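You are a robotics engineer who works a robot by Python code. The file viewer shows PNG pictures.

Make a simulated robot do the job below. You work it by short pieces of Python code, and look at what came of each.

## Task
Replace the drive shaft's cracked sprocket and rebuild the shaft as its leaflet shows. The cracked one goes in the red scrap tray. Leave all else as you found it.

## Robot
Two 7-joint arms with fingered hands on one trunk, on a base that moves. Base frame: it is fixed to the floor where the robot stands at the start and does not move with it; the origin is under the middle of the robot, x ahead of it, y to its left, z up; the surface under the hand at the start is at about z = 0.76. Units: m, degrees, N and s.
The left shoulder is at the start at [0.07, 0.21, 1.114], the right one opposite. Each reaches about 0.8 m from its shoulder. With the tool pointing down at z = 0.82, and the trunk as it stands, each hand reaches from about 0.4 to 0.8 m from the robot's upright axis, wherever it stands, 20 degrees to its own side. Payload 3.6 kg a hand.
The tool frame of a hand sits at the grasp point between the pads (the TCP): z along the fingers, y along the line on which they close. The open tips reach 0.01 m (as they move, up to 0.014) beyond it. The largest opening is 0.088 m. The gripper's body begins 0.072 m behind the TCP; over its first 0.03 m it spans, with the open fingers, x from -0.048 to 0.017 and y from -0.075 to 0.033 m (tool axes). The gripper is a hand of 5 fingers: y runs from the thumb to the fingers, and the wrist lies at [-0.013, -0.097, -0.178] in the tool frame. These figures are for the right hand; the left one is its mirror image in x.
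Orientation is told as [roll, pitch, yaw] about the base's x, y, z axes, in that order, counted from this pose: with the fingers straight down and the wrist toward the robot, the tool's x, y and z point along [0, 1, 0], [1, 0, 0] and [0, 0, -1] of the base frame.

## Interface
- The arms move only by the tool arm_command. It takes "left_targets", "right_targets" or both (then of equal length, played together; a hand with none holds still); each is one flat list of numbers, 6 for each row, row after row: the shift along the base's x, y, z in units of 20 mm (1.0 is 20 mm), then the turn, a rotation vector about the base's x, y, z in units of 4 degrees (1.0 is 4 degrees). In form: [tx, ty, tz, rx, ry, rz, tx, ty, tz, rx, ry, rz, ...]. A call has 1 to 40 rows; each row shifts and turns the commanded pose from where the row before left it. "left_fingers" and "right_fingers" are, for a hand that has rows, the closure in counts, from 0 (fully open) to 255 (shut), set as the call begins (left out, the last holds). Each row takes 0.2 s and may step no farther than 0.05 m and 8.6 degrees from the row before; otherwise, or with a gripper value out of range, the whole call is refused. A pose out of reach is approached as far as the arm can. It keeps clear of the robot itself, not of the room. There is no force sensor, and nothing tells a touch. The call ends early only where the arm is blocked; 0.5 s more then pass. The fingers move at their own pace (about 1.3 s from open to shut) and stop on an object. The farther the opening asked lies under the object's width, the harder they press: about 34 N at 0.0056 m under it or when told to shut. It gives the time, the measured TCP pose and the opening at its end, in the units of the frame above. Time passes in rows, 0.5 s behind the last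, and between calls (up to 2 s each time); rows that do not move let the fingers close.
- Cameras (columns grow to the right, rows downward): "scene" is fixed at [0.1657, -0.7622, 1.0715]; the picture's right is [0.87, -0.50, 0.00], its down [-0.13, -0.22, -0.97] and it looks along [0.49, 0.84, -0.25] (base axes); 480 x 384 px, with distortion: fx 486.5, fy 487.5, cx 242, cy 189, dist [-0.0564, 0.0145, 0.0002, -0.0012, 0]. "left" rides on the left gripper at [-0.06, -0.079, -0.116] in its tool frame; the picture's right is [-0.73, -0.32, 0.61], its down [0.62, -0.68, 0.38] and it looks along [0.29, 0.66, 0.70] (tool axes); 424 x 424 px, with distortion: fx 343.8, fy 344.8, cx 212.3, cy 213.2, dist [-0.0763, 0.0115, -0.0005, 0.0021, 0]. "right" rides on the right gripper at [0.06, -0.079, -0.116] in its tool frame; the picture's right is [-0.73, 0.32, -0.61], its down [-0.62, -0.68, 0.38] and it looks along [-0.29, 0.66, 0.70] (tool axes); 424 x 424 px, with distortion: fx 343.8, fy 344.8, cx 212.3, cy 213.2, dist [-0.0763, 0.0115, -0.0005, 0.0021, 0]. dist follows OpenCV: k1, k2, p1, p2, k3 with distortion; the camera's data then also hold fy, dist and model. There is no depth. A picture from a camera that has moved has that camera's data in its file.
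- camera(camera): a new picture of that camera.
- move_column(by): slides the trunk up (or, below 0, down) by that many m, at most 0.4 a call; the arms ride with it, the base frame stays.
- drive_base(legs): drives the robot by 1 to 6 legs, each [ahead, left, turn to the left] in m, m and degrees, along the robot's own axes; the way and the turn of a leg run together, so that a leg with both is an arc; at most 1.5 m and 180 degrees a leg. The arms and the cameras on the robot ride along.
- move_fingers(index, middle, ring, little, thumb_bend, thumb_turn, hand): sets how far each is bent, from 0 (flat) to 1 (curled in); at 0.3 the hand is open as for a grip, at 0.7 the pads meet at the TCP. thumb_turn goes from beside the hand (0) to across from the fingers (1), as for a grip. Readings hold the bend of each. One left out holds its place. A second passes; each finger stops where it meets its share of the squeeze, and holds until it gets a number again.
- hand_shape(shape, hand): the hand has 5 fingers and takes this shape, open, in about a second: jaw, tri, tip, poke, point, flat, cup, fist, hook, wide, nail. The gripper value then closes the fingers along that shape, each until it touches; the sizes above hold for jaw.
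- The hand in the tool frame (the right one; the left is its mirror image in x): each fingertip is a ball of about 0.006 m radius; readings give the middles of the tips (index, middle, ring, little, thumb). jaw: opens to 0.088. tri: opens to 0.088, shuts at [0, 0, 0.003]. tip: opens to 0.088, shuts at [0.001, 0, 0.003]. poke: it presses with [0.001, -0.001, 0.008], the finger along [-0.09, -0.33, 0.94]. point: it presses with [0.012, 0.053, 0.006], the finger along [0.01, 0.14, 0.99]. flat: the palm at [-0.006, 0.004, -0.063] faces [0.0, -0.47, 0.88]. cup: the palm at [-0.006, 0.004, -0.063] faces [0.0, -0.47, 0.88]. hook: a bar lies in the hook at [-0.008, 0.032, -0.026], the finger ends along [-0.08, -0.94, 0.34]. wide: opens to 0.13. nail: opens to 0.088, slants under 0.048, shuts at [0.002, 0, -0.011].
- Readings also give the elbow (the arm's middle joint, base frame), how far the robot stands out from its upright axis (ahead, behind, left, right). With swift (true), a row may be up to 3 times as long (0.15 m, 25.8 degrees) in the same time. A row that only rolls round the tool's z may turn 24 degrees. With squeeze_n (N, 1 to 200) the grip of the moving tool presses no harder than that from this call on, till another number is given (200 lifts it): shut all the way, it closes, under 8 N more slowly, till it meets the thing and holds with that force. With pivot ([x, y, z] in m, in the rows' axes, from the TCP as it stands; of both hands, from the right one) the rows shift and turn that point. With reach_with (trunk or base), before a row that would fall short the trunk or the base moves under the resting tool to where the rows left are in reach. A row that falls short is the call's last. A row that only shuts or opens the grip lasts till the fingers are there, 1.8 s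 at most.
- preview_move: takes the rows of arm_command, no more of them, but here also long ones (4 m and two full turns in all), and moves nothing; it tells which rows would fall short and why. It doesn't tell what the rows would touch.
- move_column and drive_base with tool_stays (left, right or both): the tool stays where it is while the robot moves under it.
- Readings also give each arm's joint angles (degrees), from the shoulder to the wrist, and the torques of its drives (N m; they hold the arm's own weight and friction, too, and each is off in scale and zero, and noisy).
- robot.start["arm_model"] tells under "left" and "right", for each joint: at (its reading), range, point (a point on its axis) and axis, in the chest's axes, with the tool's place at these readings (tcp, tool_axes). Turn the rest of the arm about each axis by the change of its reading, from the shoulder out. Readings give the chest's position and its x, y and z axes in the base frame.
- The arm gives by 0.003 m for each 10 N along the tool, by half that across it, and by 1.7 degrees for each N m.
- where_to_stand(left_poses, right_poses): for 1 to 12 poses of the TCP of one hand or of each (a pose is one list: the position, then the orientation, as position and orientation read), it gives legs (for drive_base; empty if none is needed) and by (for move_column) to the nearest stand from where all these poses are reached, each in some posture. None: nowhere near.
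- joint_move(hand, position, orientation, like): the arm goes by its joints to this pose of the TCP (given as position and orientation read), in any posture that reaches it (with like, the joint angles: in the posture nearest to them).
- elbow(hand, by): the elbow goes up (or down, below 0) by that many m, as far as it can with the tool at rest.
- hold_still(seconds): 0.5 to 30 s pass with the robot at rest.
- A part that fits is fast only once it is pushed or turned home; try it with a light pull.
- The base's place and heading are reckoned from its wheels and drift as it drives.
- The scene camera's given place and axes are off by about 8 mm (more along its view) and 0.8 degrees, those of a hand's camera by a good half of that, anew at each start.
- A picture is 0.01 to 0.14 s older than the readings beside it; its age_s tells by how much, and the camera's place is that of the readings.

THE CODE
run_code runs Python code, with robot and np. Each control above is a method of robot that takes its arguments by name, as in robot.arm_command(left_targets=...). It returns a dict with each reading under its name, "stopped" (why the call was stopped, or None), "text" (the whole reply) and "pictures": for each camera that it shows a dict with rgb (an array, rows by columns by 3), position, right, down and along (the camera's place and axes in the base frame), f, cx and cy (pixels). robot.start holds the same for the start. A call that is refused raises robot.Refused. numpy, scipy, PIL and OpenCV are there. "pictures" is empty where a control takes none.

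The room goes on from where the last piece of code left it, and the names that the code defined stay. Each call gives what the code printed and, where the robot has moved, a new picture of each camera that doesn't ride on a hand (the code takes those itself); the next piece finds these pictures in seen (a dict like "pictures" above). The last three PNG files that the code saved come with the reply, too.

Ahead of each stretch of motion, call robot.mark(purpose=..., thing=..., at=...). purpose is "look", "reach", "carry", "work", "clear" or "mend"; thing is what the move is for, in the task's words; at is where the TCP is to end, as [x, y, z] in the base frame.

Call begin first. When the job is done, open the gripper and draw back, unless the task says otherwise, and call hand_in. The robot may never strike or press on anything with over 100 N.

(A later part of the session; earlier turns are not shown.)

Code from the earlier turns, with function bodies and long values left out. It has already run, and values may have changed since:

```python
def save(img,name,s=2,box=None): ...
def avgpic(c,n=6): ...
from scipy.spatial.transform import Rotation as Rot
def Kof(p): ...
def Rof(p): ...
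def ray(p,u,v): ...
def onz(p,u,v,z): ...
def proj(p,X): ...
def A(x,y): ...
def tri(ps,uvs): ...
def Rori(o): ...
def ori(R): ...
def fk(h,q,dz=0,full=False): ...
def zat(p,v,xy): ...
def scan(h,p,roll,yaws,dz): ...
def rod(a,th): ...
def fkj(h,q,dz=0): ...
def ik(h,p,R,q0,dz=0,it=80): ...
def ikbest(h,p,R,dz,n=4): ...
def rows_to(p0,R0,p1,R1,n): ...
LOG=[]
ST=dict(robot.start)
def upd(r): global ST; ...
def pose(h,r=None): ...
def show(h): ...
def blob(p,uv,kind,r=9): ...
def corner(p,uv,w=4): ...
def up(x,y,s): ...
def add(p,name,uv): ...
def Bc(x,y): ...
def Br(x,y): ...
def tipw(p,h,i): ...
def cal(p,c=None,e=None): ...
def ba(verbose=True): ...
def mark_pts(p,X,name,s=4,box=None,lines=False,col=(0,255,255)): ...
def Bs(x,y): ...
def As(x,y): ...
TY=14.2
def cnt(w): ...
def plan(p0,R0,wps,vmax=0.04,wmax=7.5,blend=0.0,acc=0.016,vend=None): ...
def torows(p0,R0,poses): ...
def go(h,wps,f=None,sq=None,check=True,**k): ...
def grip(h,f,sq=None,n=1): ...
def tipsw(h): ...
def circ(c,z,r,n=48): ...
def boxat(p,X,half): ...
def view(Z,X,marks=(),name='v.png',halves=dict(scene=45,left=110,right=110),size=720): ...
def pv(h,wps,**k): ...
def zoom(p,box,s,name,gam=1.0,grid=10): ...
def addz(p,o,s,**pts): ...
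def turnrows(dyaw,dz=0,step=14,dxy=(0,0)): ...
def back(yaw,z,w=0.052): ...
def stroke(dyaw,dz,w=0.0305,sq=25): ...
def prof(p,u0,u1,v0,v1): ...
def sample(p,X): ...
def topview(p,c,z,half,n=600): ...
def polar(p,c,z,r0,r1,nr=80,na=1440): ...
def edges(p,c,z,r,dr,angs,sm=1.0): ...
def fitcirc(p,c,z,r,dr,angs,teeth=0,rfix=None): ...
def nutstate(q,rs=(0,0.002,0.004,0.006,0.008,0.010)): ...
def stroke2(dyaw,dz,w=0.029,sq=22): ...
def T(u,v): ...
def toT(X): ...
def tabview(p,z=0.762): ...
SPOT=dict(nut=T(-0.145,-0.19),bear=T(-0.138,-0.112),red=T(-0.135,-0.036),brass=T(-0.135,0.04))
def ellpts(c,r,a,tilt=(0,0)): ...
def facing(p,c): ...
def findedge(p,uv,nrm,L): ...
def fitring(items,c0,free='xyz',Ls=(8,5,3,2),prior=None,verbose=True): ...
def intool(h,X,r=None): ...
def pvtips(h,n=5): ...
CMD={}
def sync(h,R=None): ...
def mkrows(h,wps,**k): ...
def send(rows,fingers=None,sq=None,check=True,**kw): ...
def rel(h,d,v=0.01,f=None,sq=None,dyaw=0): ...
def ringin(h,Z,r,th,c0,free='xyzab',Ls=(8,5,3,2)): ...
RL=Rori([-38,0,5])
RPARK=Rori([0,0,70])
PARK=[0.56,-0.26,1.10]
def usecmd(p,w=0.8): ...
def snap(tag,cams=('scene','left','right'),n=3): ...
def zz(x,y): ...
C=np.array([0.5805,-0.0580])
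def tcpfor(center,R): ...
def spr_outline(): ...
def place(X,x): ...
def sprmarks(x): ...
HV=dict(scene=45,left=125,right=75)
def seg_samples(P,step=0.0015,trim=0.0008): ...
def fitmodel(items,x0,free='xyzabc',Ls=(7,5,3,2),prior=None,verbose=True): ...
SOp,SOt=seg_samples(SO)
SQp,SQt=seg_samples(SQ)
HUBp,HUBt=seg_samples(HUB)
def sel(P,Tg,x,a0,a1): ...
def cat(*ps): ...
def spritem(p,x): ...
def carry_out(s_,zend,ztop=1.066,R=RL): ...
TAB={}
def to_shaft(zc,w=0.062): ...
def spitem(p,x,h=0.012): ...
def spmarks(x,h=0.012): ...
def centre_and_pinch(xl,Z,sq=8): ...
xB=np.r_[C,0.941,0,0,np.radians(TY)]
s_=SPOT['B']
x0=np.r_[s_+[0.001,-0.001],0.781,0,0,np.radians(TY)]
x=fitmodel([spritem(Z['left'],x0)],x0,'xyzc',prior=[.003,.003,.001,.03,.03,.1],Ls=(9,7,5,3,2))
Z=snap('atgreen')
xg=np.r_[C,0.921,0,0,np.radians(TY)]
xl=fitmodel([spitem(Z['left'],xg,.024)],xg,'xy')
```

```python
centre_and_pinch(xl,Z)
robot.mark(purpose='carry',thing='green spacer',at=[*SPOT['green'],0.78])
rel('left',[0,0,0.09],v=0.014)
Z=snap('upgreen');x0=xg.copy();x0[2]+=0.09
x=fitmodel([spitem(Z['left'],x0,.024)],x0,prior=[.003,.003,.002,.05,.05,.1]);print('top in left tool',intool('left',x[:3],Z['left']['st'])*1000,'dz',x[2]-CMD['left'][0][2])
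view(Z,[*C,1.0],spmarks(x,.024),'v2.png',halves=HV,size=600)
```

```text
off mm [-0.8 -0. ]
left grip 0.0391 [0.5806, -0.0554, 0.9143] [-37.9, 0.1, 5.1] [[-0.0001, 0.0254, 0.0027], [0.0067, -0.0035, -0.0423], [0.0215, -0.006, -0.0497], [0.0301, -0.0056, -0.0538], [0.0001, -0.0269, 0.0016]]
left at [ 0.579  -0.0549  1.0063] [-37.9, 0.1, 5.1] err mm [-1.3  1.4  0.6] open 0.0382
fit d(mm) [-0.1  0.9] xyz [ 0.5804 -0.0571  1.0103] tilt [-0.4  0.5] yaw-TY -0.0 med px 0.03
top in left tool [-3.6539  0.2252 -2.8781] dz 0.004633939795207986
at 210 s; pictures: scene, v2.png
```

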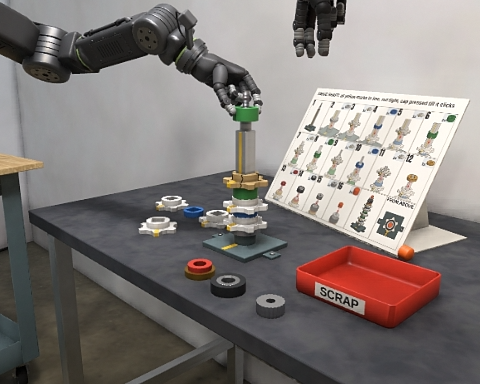

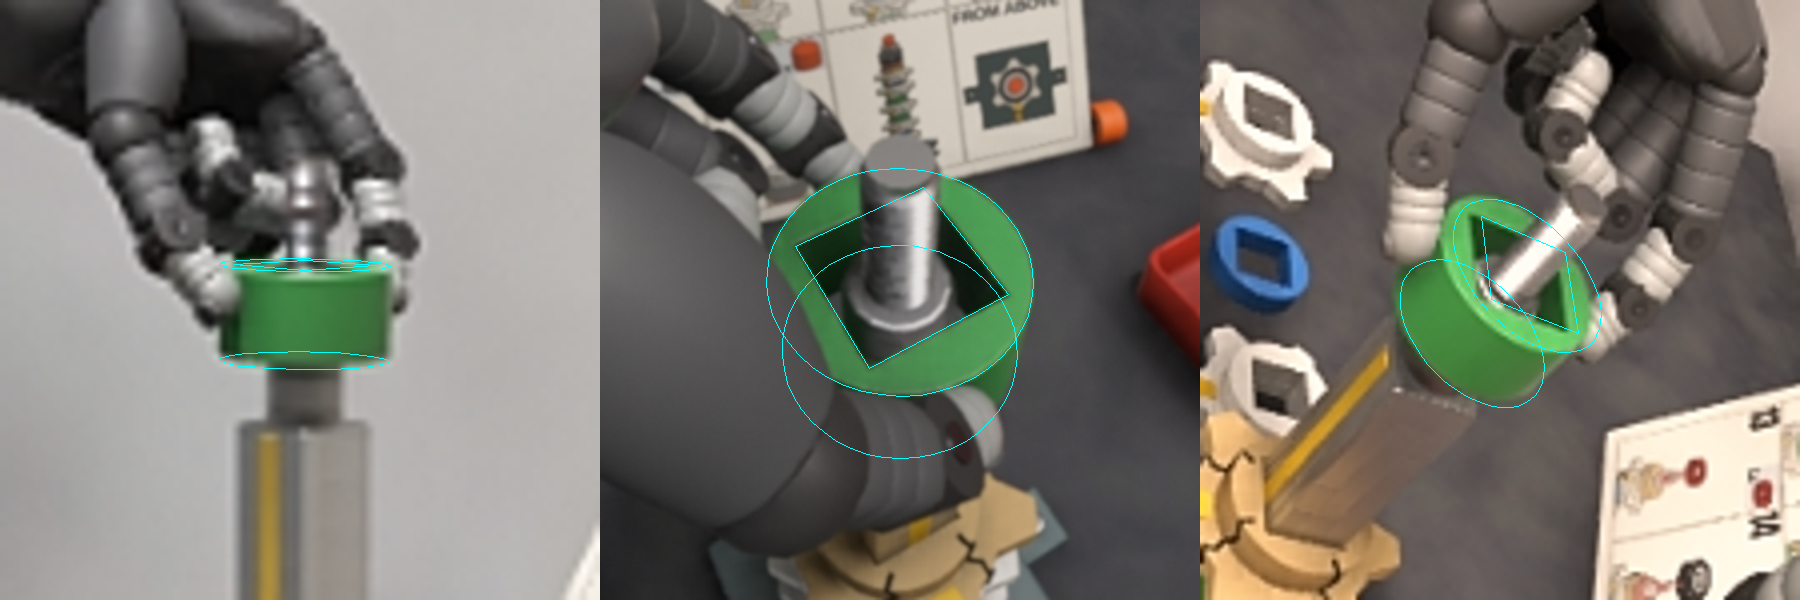

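```python
s_=SPOT['green'];carry_out(s_,0.7805,ztop=1.066)
assert ST['left_opening']>0.03
robot.mark(purpose='clear',thing='green spacer',at=[*s_,0.84])
grip('left',cnt(0.062))
Z=snap('downgreen');x0=np.r_[s_,0.785,0,0,np.radians(TY)]
x=fitmodel([spitem(Z['left'],x0,.024)],x0,'xyzc',prior=[.003,.003,.001,.03,.03,.1],Ls=(9,7,5,3,2));TAB['green']=dict(x=x,cmd=CMD['left'][0].copy(),t=intool('left',x[:3],Z['left']['st']));print(TAB['green'])
view(Z,[*s_,0.775],spmarks(x,.024),'v1.png',halves=HV,size=600)
for yaw in [-30,-20,-10,0,14]:
    for nm,p in [('crack',[*C,0.895]),('top',[*C,1.066]),('tray',[*T(-0.012,-0.232),0.783])]:
        sc_,r=ikbest('right',p,Rori([38,0,yaw]),0.12);print(yaw,nm,np.round(p,3),round(sc_),r[0].round(0))
# spare sprocket from the pictures at hand
c0=T(-0.065,0.18);xs=np.r_[c0,0.7815,0,0,np.radians(TY+47)]
rpn=Z['right'];xs=fitmodel([(rpn,*cat((SOp,SOt),(SQp,SQt)))],xs,'xyc',Ls=(14,10,7,4,3))
view({'scene':Z['scene'],'right':rpn},xs[:3],sprmarks(xs),'v2.png',halves=dict(scene=35,right=45),size=600)
```

```text
left at [0.5415 0.3219 0.7802] [-37.9, 0.0, 5.0] err mm [-0.4  1.1 -0.3] open 0.0373
left grip 0.0639 [0.5408, 0.3209, 0.7804] [-37.9, 0.0, 5.0] [[-0.0002, 0.0366, 0.0032], [0.0068, -0.0031, -0.0391], [0.021, -0.0056, -0.0464], [0.0297, -0.0068, -0.0518], [0.0003, -0.0378, 0.0033]]
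fit d(mm) [-39.7 377.2] xyz [0.5408 0.3192 0.7837] tilt [0. 0.] yaw-TY 0.3 med px 0.03
{'x': array([0.5408, 0.3192, 0.7837, 0.    , 0.    , 0.253 ]), 'cmd': array([0.5419, 0.3208, 0.7805]), 't': array([-0.0032, -0.001 , -0.0016])}
-30 crack [ 0.58  -0.058  0.895] 19 [ 25.  20. -41.  99.   3. -62.  90.]
-30 top [ 0.58  -0.058  1.066] 18 [  96.   39. -104.  112. -141.   63.  -45.]
-30 tray [ 0.626 -0.286  0.783] 55 [ 24.  32. -28.  64.  42. -26.  49.]
-20 crack [ 0.58  -0.058  0.895] 27 [ 29.  26. -45.  98.  15. -54.  83.]
-20 top [ 0.58  -0.058  1.066] 22 [  83.   43.  -88.  111. -139.   59.  -66.]
-20 tray [ 0.626 -0.286  0.783] 55 [ 29.  34. -34.  57.  71. -26.  19.]
-10 crack [ 0.58  -0.058  0.895] 33 [ 33.  30. -47.  95.  29. -48.  71.]
-10 top [ 0.58  -0.058  1.066] 27 [  74.   44.  -77.  108. -132.   54.  -86.]
-10 tray [ 0.626 -0.286  0.783] 45 [ 33.  32. -31.  47.  89. -34.  -9.]
0 crack [ 0.58  -0.058  0.895] 38 [ 37.  32. -50.  90.  45. -43.  55.]
0 top [ 0.58  -0.058  1.066] 31 [  70.   44.  -71.  103. -120.   50. -105.]
0 tray [ 0.626 -0.286  0.783] 28 [ 41.  27. -29.  30.  98. -46. -31.]
14 crack [ 0.58  -0.058  0.895] 40 [ 43.  32. -54.  81.  71. -41.  27.]
14 top [ 0.58  -0.058  1.066] 33 [  70.   42.  -68.   95. -100.   48. -134.]
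14 tray [ 0.626 -0.286  0.783] -26 [ 45.  25. -26.  24.  95. -59. -42.]
fit d(mm) [-106.   164.9] xyz [0.4745 0.1069 0.7815] tilt [0. 0.] yaw-TY 49.6 med px 0.12
at 217 s; pictures: scene, v1.png, v2.png
```

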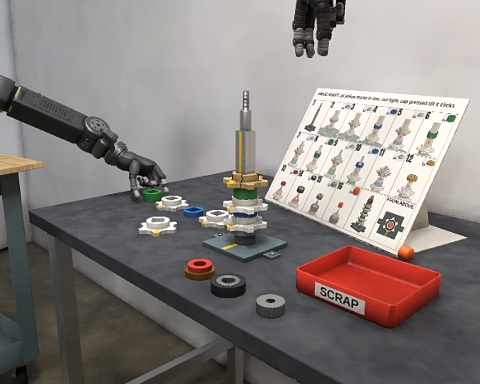

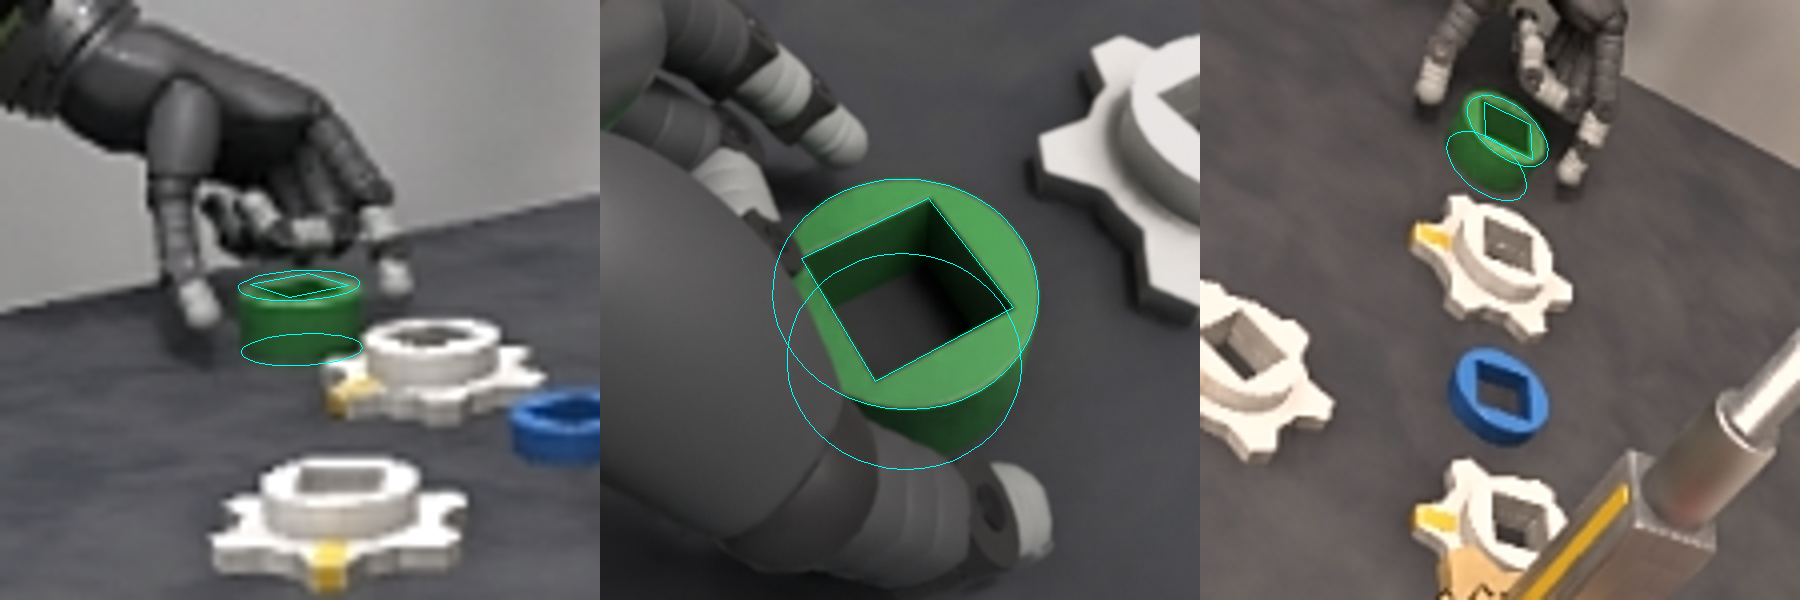

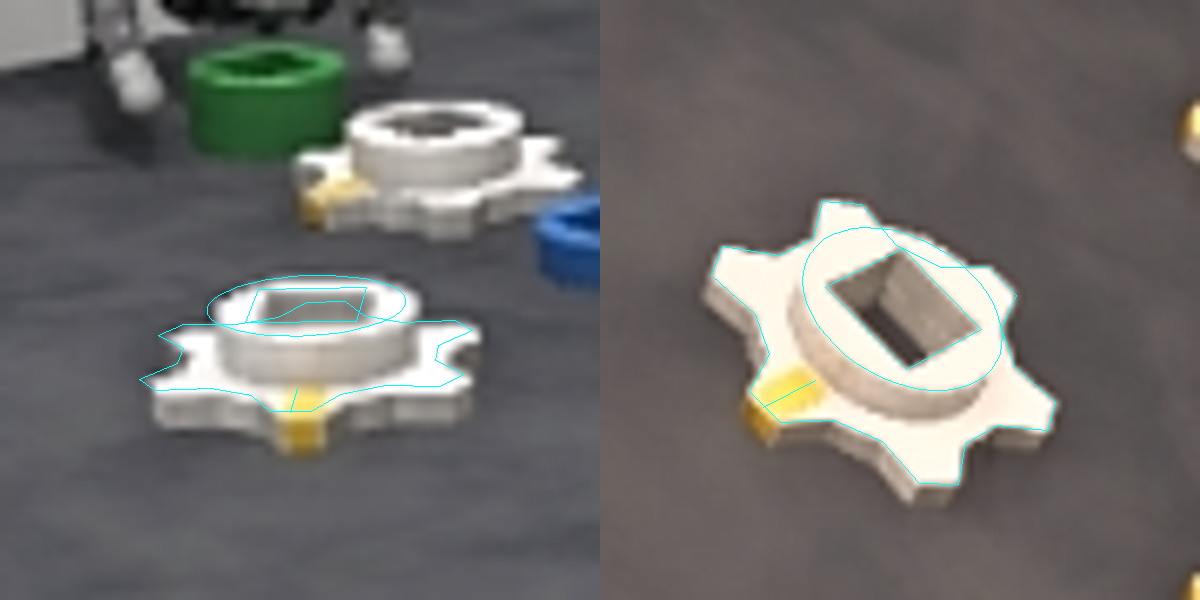

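```python
RR=Rori([38,0,5]);YS=-8.0;RLS=Rori([-38,0,YS]);RLP=Rori([-38,0,YS+49.6])
xs[:2]=[0.4762,0.1058]
upd(robot.hand_shape(shape='tip',hand='right'))
g=tcpfor([*C,0.8925],RR);pre=g-RR[:,2]*0.05
robot.mark(purpose='reach',thing='cracked sprocket and spare sprocket',at=list(g))
rr=mkrows('right',[([0.585,-0.19,0.975],RR),(pre,RR),(g,RR,0.014)],blend=0.03)
gl=tcpfor([*xs[:2],0.7815-0.0045],RLP);p=CMD['left'][0]
rl=mkrows('left',[([*p[:2],0.83],RL,0.025),(gl+[0,0.01,0.06],RLP),(gl+[0,0,0.012],RLP,0.014)],blend=0.025)
print(len(rr),len(rl))
send({'right':rr,'left':rl},{'right':cnt(0.062),'left':cnt(0.062)});show('left');show('right')
Z=snap('atcrack');xc=np.r_[C,0.897,0,0,np.radians(TY)]
def spritemR(p,x):
    y=p['st']['right_orientation'][2]
    return (p,*cat(sel(SOp,SOt,x,y+25,y+175),sel(SQp,SQt,x,y+85,y+260),sel(HUBp,HUBt,x,y+70,y+220)))
xr=fitmodel([spritemR(Z['right'],xc)],xc,'xyc')
view({k:Z[k] for k in['scene','right']},[*C,0.9],sprmarks(xr)+list(tipsw('right')[[0,4]]),'v1.png',halves=dict(scene=45,right=125),size=600)
xs2=fitmodel([spritem(Z['left'],xs)],xs,'xyc',Ls=(10,7,5,3,2))
view({k:Z[k] for k in['scene','left']},xs[:3],sprmarks(xs2)+list(tipsw('left')[[0,4]]),'v2.png',halves=HV,size=600)
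```

```text
18 12
left [0.474, 0.1062, 0.7918] [-37.9, 0.1, 41.7] open 0.0639 q [1.8, 25.2, -40.3, 106.7, -20.7, -57.9, 109.9] tq [6.49, 0.6, 2.95, 5.06, -0.53, 0.35, 0.0]
  bend [0.41, 0.93, 0.95, 0.96, 0.39, 1.0] tips [[-0.0002, 0.0366, 0.0032], [0.0068, -0.0031, -0.0391], [0.021, -0.0056, -0.0464], [0.0297, -0.0068, -0.0518], [0.0003, -0.0378, 0.0033]] chest [0.0042, -0.0006, 1.2321]
right [0.5805, -0.0598, 0.8958] [37.9, 0.2, 5.3] open 0.0631 q [97.7, 25.4, -143.9, 88.2, 136.7, 12.3, 24.8] tq [13.8, -0.74, 3.87, -1.84, 0.0, 0.61, -0.04]
  bend [0.41, 0.93, 0.95, 0.96, 0.4, 1.0] tips [[0.0001, 0.0368, 0.0028], [-0.0072, -0.0036, -0.0385], [-0.0213, -0.0065, -0.0467], [-0.0305, -0.0071, -0.0519], [0.0, -0.0377, 0.0029]] chest [0.0042, -0.0006, 1.2321]
fit d(mm) [ 0.6 -0. ] xyz [ 0.5811 -0.058   0.897 ] tilt [0. 0.] yaw-TY -0.3 med px 0.15
fit d(mm) [-103.5  163.9] xyz [0.477  0.1059 0.7815] tilt [0. 0.] yaw-TY 49.4 med px 0.09
at 223 s; pictures: scene, v1.png, v2.png
```

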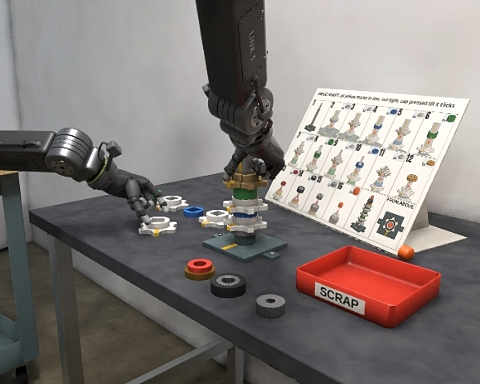

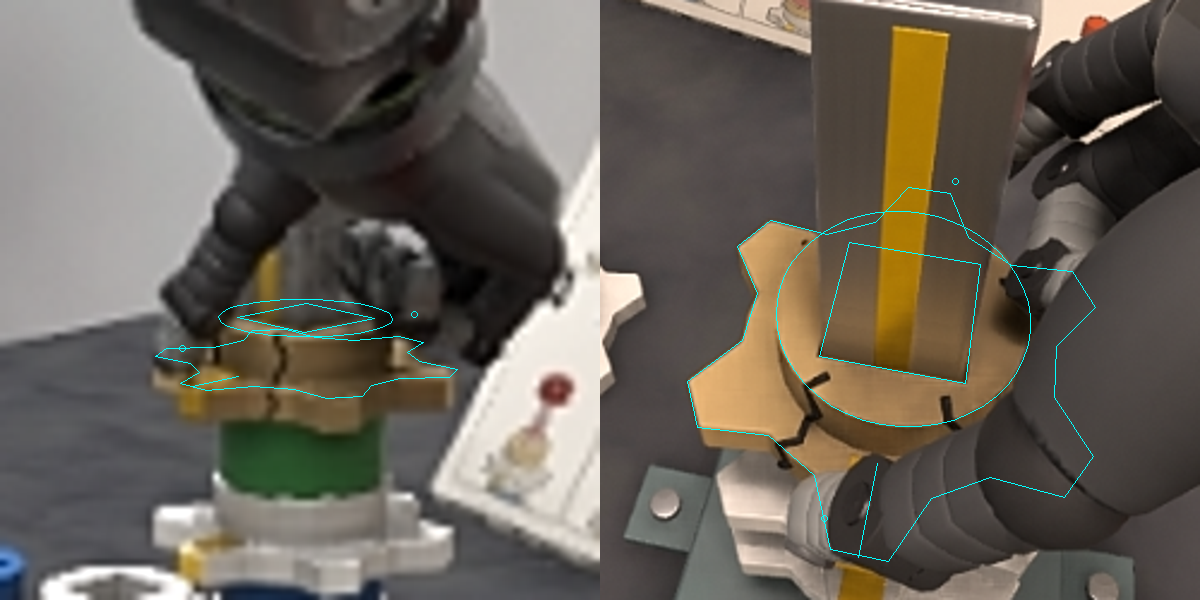

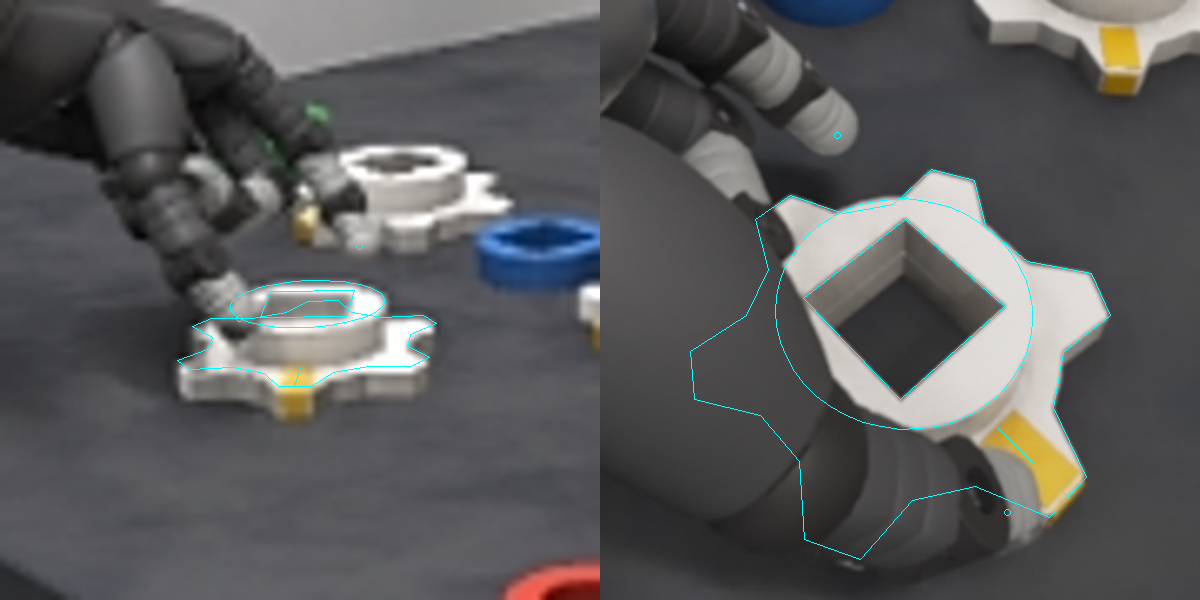

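```python
tr=T(-0.010,-0.238);RT=Rori([38,0,-10])
p=CMD['right'][0]
wp=[([*p[:2],1.066],RR,0.016),([*(p[:2]+(tr-p[:2])*0.6),1.066],RR),([*tr,0.93],RT),([*tr,0.84],RT),([*tr,0.784],RT,0.012)]
rows=mkrows('right',wp,blend=0.02,acc=0.012);print(len(rows))
print(robot.preview_move(right_targets=[float(v) for v in rows.ravel()])['text']);print(ST['right_elbow'],tr)
```

```text
28
every row is in reach
right fingertips at the last pose, as now bent (base frame): [[0.666, -0.296, 0.782], [0.622, -0.32, 0.811], [0.616, -0.335, 0.809], [0.613, -0.346, 0.806], [0.593, -0.283, 0.782]]
[0.3561, -0.3251, 1.2475] [ 0.6292 -0.2912]
at 223 s; pictures: scene
```

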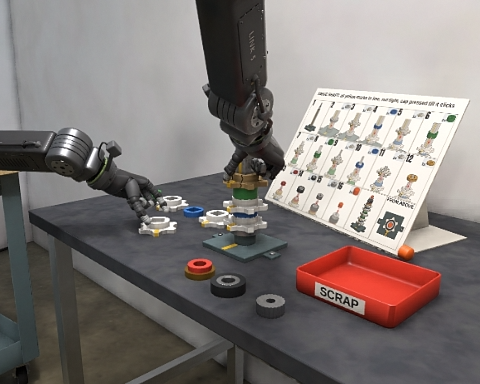

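```python
grip('right',255,sq=8)
robot.mark(purpose='carry',thing='cracked sprocket',at=[*tr,0.784])
rel('right',[0,0,0.115],v=0.014);show('right')
Z=snap('upcrack',('scene','right'));x0=xc.copy();x0[2]+=0.115
x=fitmodel([spritemR(Z['right'],x0)],x0,prior=[.003,.003,.002,.05,.05,.1]);print('dz',x[2]-CMD['right'][0][2])
view(Z,[*C,1.0],sprmarks(x),'v1.png',halves=dict(scene=45,right=125),size=600)
```

```text
right grip 0.0404 [0.5808, -0.0597, 0.8957] [37.9, 0.3, 5.3] [[0.0005, 0.0263, 0.0041], [-0.0068, -0.0034, -0.0412], [-0.0207, -0.0053, -0.0479], [-0.0311, -0.0066, -0.0532], [0.0004, -0.0277, 0.0029]]
right at [ 0.5804 -0.0593  1.0112] [37.9, 0.2, 5.3] err mm [-0.3  0.4  1.5] open 0.0395
right [0.5804, -0.0593, 1.0112] [37.9, 0.2, 5.3] open 0.0395 q [117.4, 26.3, -148.1, 99.1, 148.4, 6.6, 22.4] tq [14.24, -0.35, 4.56, -2.45, 0.01, 0.54, -0.04]
  bend [0.52, 1.0, 1.0, 1.0, 0.5, 1.0] tips [[-0.0001, 0.0252, 0.0031], [-0.0065, -0.0026, -0.0498], [-0.0206, -0.0049, -0.054], [-0.0318, -0.0042, -0.0588], [-0.0003, -0.0272, 0.0023]] chest [0.004, -0.0006, 1.2321]
fit d(mm) [-0.8  1.1] xyz [ 0.5797 -0.0569  1.0121] tilt [-0.7  0. ] yaw-TY -0.1 med px 0.19
dz 0.002379225524022477
at 227 s; pictures: scene, v1.png
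```

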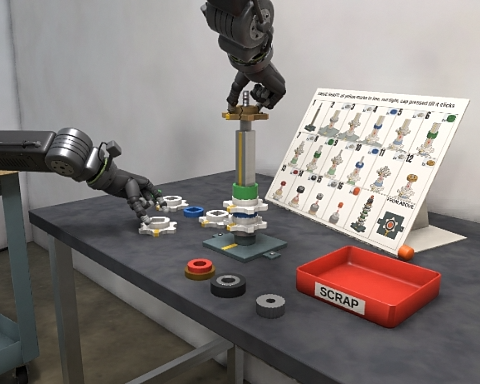

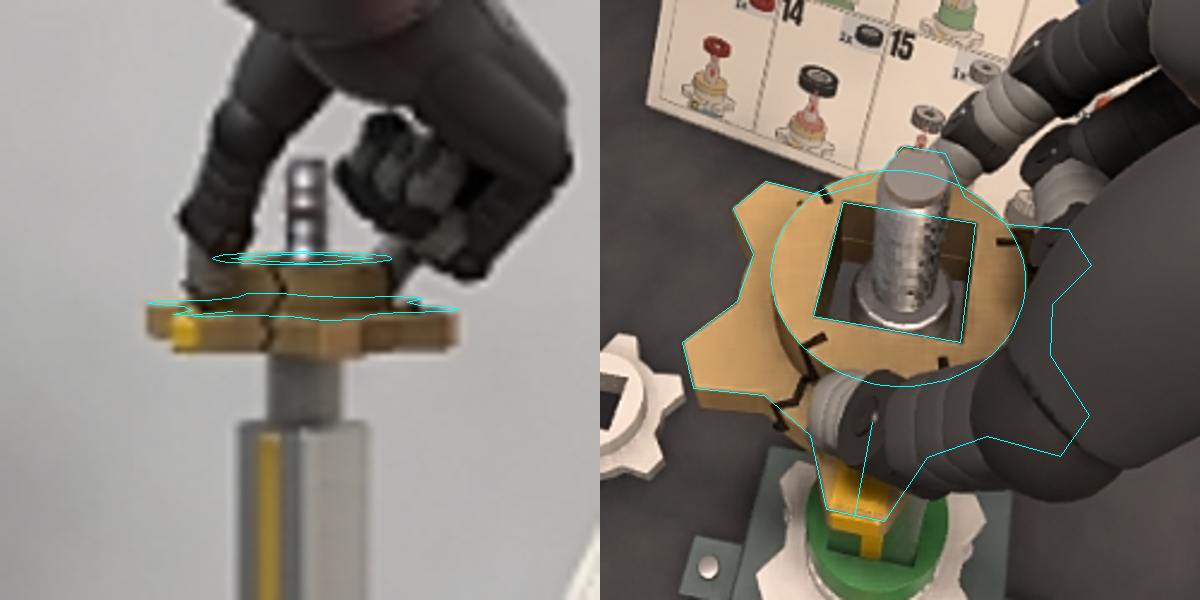

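```python
p=CMD['right'][0]
wp=[([*p[:2],1.066],RR,0.016),([*(p[:2]+(tr-p[:2])*0.6),1.066],RR),([*tr,0.93],RT),([*tr,0.84],RT),([*tr,0.7838],RT,0.012)]
rr=mkrows('right',wp,blend=0.02,acc=0.012)
# left: true offset from its camera
Zs=[q for q in LOG if q['tag']=='atcrack' and q['cam']=='left'][0]
d=xs2[:2]-(np.array(Zs['st']['left_position'])+RLP[:,2]*0.0028)[:2];print(d)
rl=mkrows('left',[(CMD['left'][0]+[*(d*0.7),-0.012],RLP,0.006)]);rl=np.r_[np.zeros((len(rr)-len(rl),6)),rl]
send({'right':rr,'left':rl});show('right');show('left')
Z=snap('intray')
view({k:Z[k] for k in['scene','right']},[*tr,0.78],[],'v1.png',halves=dict(scene=70,right=180),size=600)
xs3=fitmodel([spritem(Z['left'],xs2)],xs2,'xyc',Ls=(7,5,3,2));print(intool('left',xs3[:3],Z['left']['st']))
view({k:Z[k] for k in['scene','left']},xs[:3],sprmarks(xs3)+list(tipsw('left')[[0,4]]),'v2.png',halves=HV,size=600)
```

```text
[0.0011 0.0003]
right [0.6294, -0.2916, 0.7859] [37.9, 0.2, -9.8] open 0.0384 q [50.3, 41.9, -79.2, 48.5, 139.0, -19.6, -21.5] tq [13.09, 4.91, 4.11, 0.78, 0.23, 0.2, -0.01]
  bend [0.52, 1.0, 1.0, 1.0, 0.52, 1.0] tips [[-0.0001, 0.0252, 0.0031], [-0.0065, -0.0026, -0.0498], [-0.0212, -0.0034, -0.0549], [-0.0318, -0.0042, -0.0588], [0.0006, -0.0265, 0.003]] chest [0.0027, -0.0014, 1.2301]
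left [0.4755, 0.1083, 0.7799] [-37.9, 0.1, 41.7] open 0.0639 q [1.6, 24.6, -40.3, 104.5, -21.6, -56.0, 110.6] tq [6.42, 0.91, 2.95, 5.33, -0.62, 0.38, 0.07]
  bend [0.41, 0.93, 0.95, 0.96, 0.39, 1.0] tips [[-0.0002, 0.0366, 0.0032], [0.0068, -0.0031, -0.0391], [0.021, -0.0056, -0.0464], [0.0297, -0.0068, -0.0518], [0.0003, -0.0378, 0.0033]] chest [0.0027, -0.0014, 1.2301]
fit d(mm) [-104.1  161.2] xyz [0.4764 0.1032 0.7815] tilt [0. 0.] yaw-TY 49.4 med px 0.23
[-0.0042 -0.0023  0.0006]
at 233 s; pictures: scene, v1.png, v2.png
```

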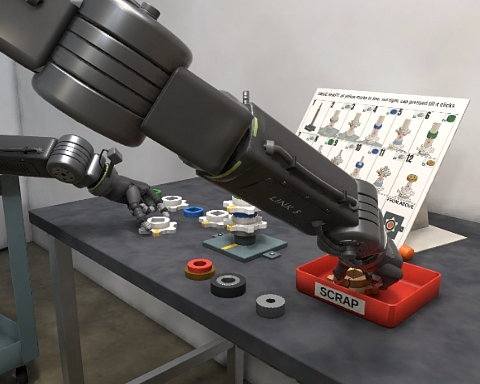

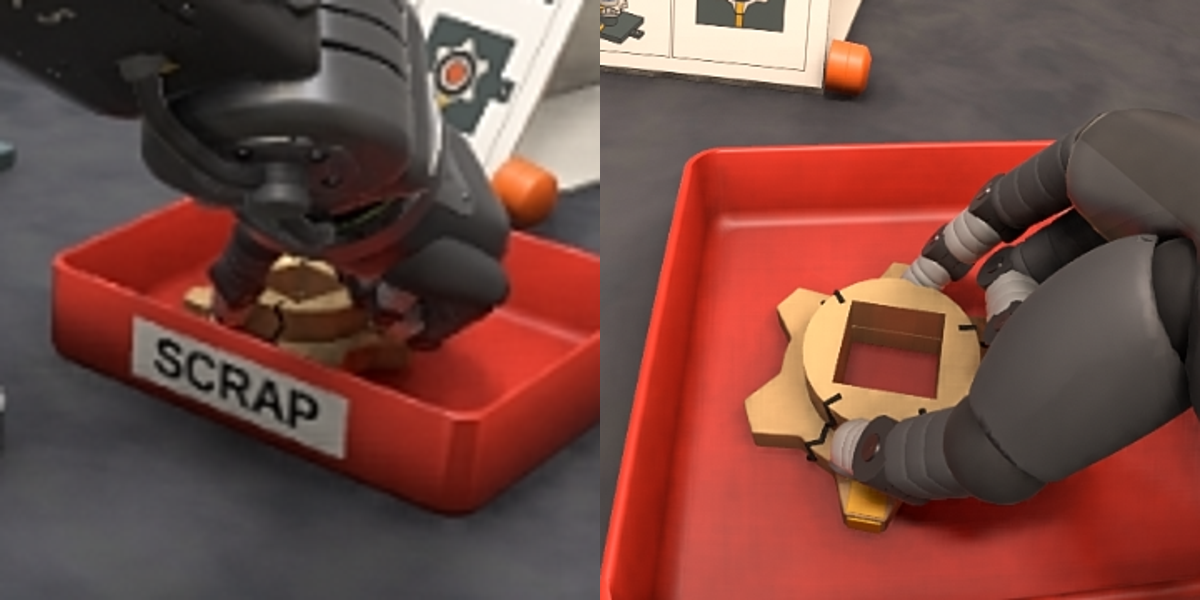

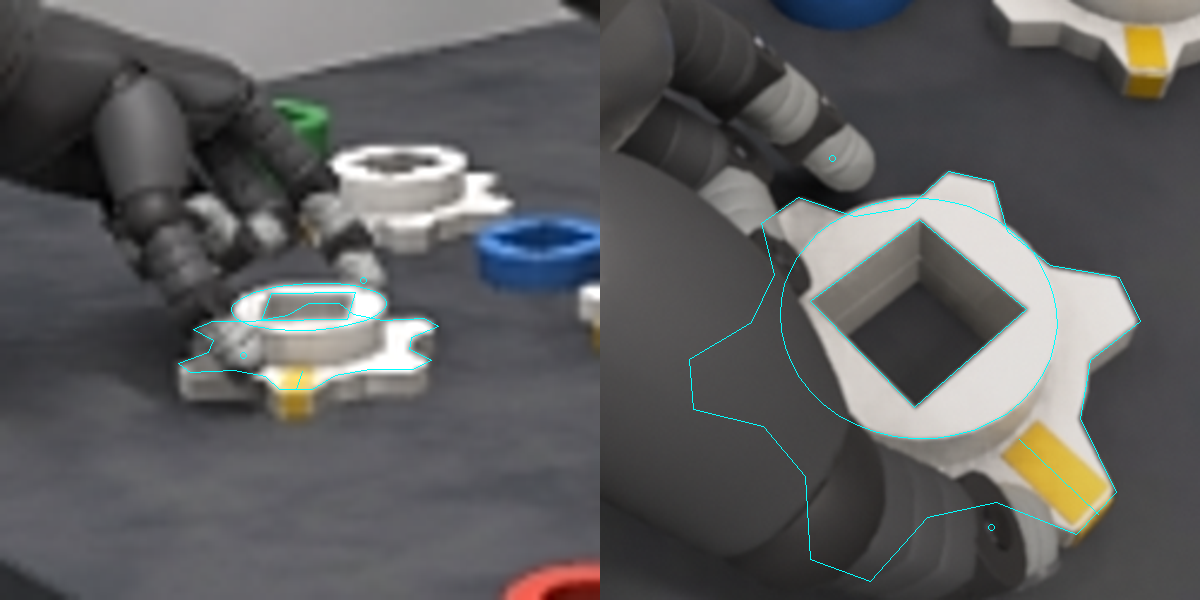

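```python
Ztray=Z
d=xs3[:2]-(np.array(Z['left']['st']['left_position'])+RLP[:,2]*0.0028)[:2];print(d)
robot.mark(purpose='reach',thing='spare sprocket',at=list(gl))
send({'right':np.zeros((2,6)),'left':np.array([[*(d*0.7/0.02),0,0,0,0],[0]*6])},{'right':cnt(0.062),'left':cnt(0.053)})
grip('left',255,sq=8)
Z=snap('gripspare',('scene','left'));xs4=fitmodel([spritem(Z['left'],xs3)],xs3,'xyc',Ls=(7,5,3,2));tS=intool('left',xs4[:3],Z['left']['st']);print(tS)
view(Z,xs[:3],sprmarks(xs4)+list(tipsw('left')[[0,4]]),'v1.png',halves=HV,size=600)
robot.mark(purpose='carry',thing='spare sprocket',at=[*C,1.064])
p=CMD['right'][0]
rr=mkrows('right',[([*p[:2],0.86],RT,0.025),([0.59,-0.28,1.02],Rori([12,0,40])),(PARK,RPARK)],blend=0.04)
p=CMD['left'][0];dyaw=np.degrees(xs4[5])-TY;RLS=Rot.from_euler('z',-dyaw,degrees=True).as_matrix()@CMD['left'][1];print(ori(RLS))
tgt=np.array([*C,1.066])-RLS@tS
rl=mkrows('left',[([*p[:2],0.82],CMD['left'][1],0.015),([0.52,0.07,1.0],Rori([-38,0,8])),([tgt[0]-0.01,tgt[1]+0.04,tgt[2]+0.004],RLS),(tgt,RLS,0.015)],blend=0.03,vmax=0.035,wmax=6,acc=0.012)
send({'right':rr,'left':rl});show('right');show('left')
Z=snap('overS')
x0=np.r_[CMD['left'][0]+RLS@tS,0,0,np.radians(TY)]
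x=fitmodel([spritem(Z['left'],x0)],x0,prior=[.003,.003,.002,.05,.05,.1]);print(intool('left',x[:3],Z['left']['st']))
view(Z,[*C,1.05],sprmarks(x)+[circ(C,1.0362,.004)],'v2.png',halves=HV,size=600)
```

```text
[-0.0004 -0.003 ]
left grip 0.04 [0.4753, 0.1061, 0.7787] [-37.9, 0.1, 41.7] [[0.0002, 0.0253, 0.0027], [0.0076, -0.0027, -0.047], [0.0217, -0.0053, -0.0519], [0.0305, -0.0073, -0.0569], [-0.0005, -0.0283, 0.0029]]
fit d(mm) [-104.3  162.8] xyz [0.4762 0.1048 0.7815] tilt [0. 0.] yaw-TY 49.3 med px 0.18
[-0.0022  0.0002 -0.0013]
[-38.      0.     -7.728]
right [0.5607, -0.2618, 1.099] [0.2, 0.0, 70.0] open 0.0663 q [94.2, 57.0, -87.9, 81.8, 118.4, -70.0, -48.3] tq [12.73, -1.02, 6.32, -0.67, 0.43, 0.26, -0.05]
  bend [0.41, 0.93, 0.95, 0.96, 0.39, 1.0] tips [[0.0004, 0.0367, 0.0043], [-0.0074, -0.0024, -0.0389], [-0.0212, -0.006, -0.0473], [-0.0296, -0.0076, -0.0516], [-0.0004, -0.0374, 0.0026]] chest [0.0034, -0.0003, 1.2345]
left [0.579, -0.0556, 1.0632] [-37.9, 0.0, -7.8] open 0.0394 q [53.7, 16.4, -46.1, 94.8, 46.4, -68.2, 59.3] tq [14.9, -2.3, 5.68, 3.51, -0.27, 0.74, -0.01]
  bend [0.52, 1.0, 1.0, 1.0, 0.52, 1.0] tips [[0.0002, 0.0253, 0.0027], [0.007, -0.0028, -0.0482], [0.0208, -0.0051, -0.055], [0.0308, -0.004, -0.0589], [-0.0005, -0.0283, 0.0029]] chest [0.0034, -0.0003, 1.2345]
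fit d(mm) [-1.  -1.4] xyz [ 0.5795 -0.0594  1.0657] tilt [ 0.1 -0.2] yaw-TY -0.1 med px 0.17
[-0.0034 -0.0003 -0.0001]
at 239 s; pictures: scene, v1.png, v2.png
```

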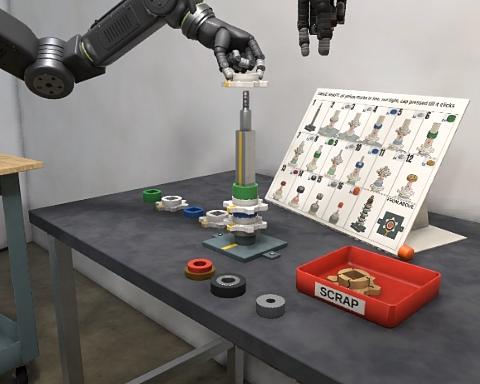

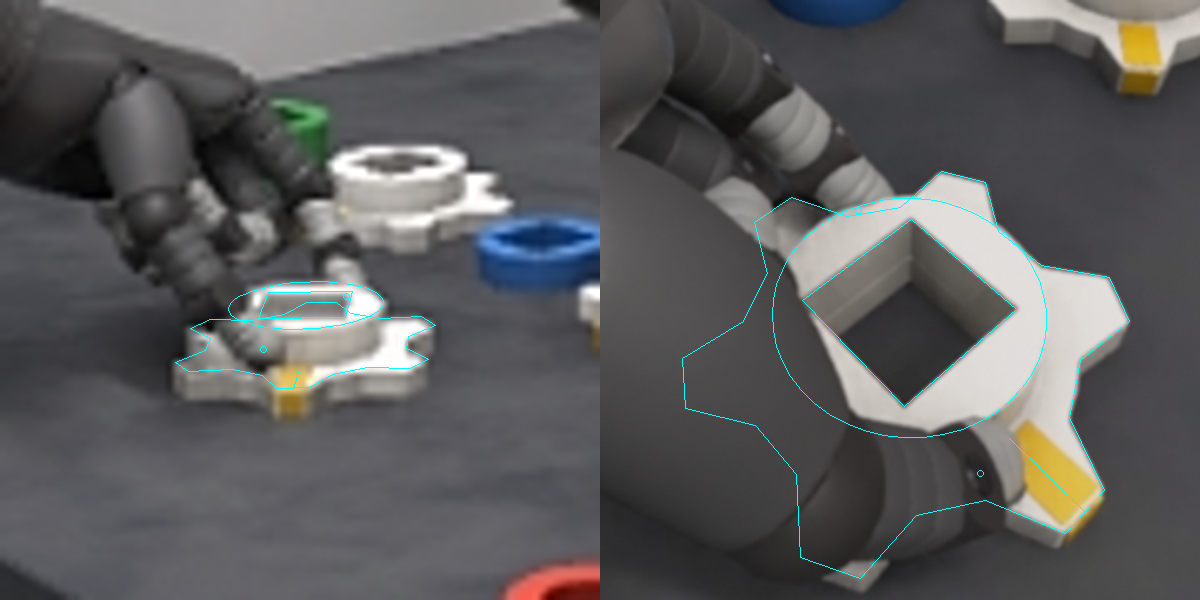

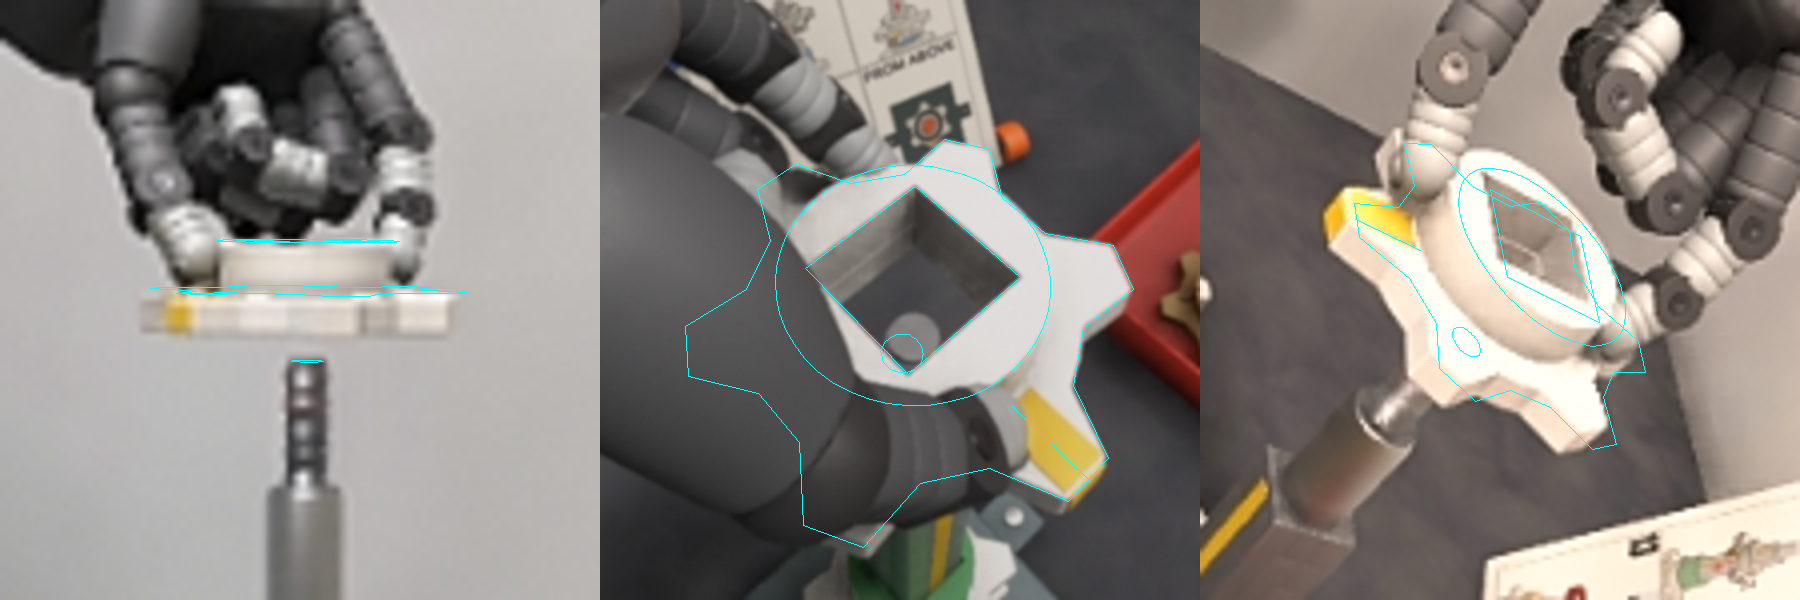

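```python
def get(tag,cam): return [q for q in LOG if q['tag']==tag and q['cam']==cam][-1]
pr=get('downgreen','right');pl=get('preA','left')
def silh(p,r,z0,z1,n=12):
    a=np.radians(facing(p,C));D=np.linalg.norm(cal(p)['position'][:2]-C);b=np.arccos(r/D);P_=[];Tg=[]
    for s in(1,-1):
        for z in np.linspace(z0,z1,n): P_.append([r*np.cos(a+s*b),r*np.sin(a+s*b),z]);Tg.append([0,0,1.])
    return np.array(P_),np.array(Tg)
def ringm(p,r,z,a0,a1,n=20):
    a=np.radians(facing(p,C)+np.linspace(a0,a1,n));return np.c_[r*np.cos(a),r*np.sin(a),np.full(n,z)],np.c_[-np.sin(a),np.cos(a),0*a]
for p in [pr,pl,get('preA','right')]:
    a=fitring([(p,0,.0045,-180,180)],[*C,1.0362],free='xyr',Ls=(3,2,1.5));
    b=fitring([(p,0,.0085,-70,70)],[*a[:2],1.005],free='zr',Ls=(4,3,2))
Rq=Rot.from_euler('z',TY,degrees=True).as_matrix()
def sqmarks(w=0.012,z=0.972): return [np.array([[1,1,0],[-1,1,0],[-1,-1,0],[1,-1,0],[1,1,0]])*w@Rq.T+[*C,z]]+[np.array([[sx*w,sy*w,z],[sx*w,sy*w,z-.05]])@Rq.T+[*C,0] for sx in(1,-1) for sy in(1,-1)]
m=[circ(C,1.0362,.0043),circ(C,1.005,.009),circ(C,.972,.009)]+sqmarks()
mark_pts(pr,m,'a.png',8,boxat(pr,[*C,0.985],65));mark_pts(get('upgreen','left'),m,'b.png',6,boxat(get('upgreen','left'),[*C,1.01],80))
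mark_pts(get('downgreen','scene'),m,'c.png',14,boxat(get('downgreen','scene'),[*C,0.99],35))
```

```text
ring [ 0.5802 -0.0555  1.0362] tilt [0. 0.] dr 1.35 med px 0.23
ring [ 0.5802 -0.0555  1.005 ] tilt [0. 0.] dr 1.3 med px 0.11
ring [ 0.5805 -0.0586  1.0362] tilt [0. 0.] dr 0.57 med px 0.04
ring [ 0.5805 -0.0586  1.0038] tilt [0. 0.] dr 0.67 med px 0.18
ring [ 0.5805 -0.0587  1.0362] tilt [0. 0.] dr 1.41 med px 0.24
ring [ 0.5805 -0.0587  1.0043] tilt [0. 0.] dr 0.42 med px 0.14
at 239 s; pictures: a.png, b.png, c.png
```

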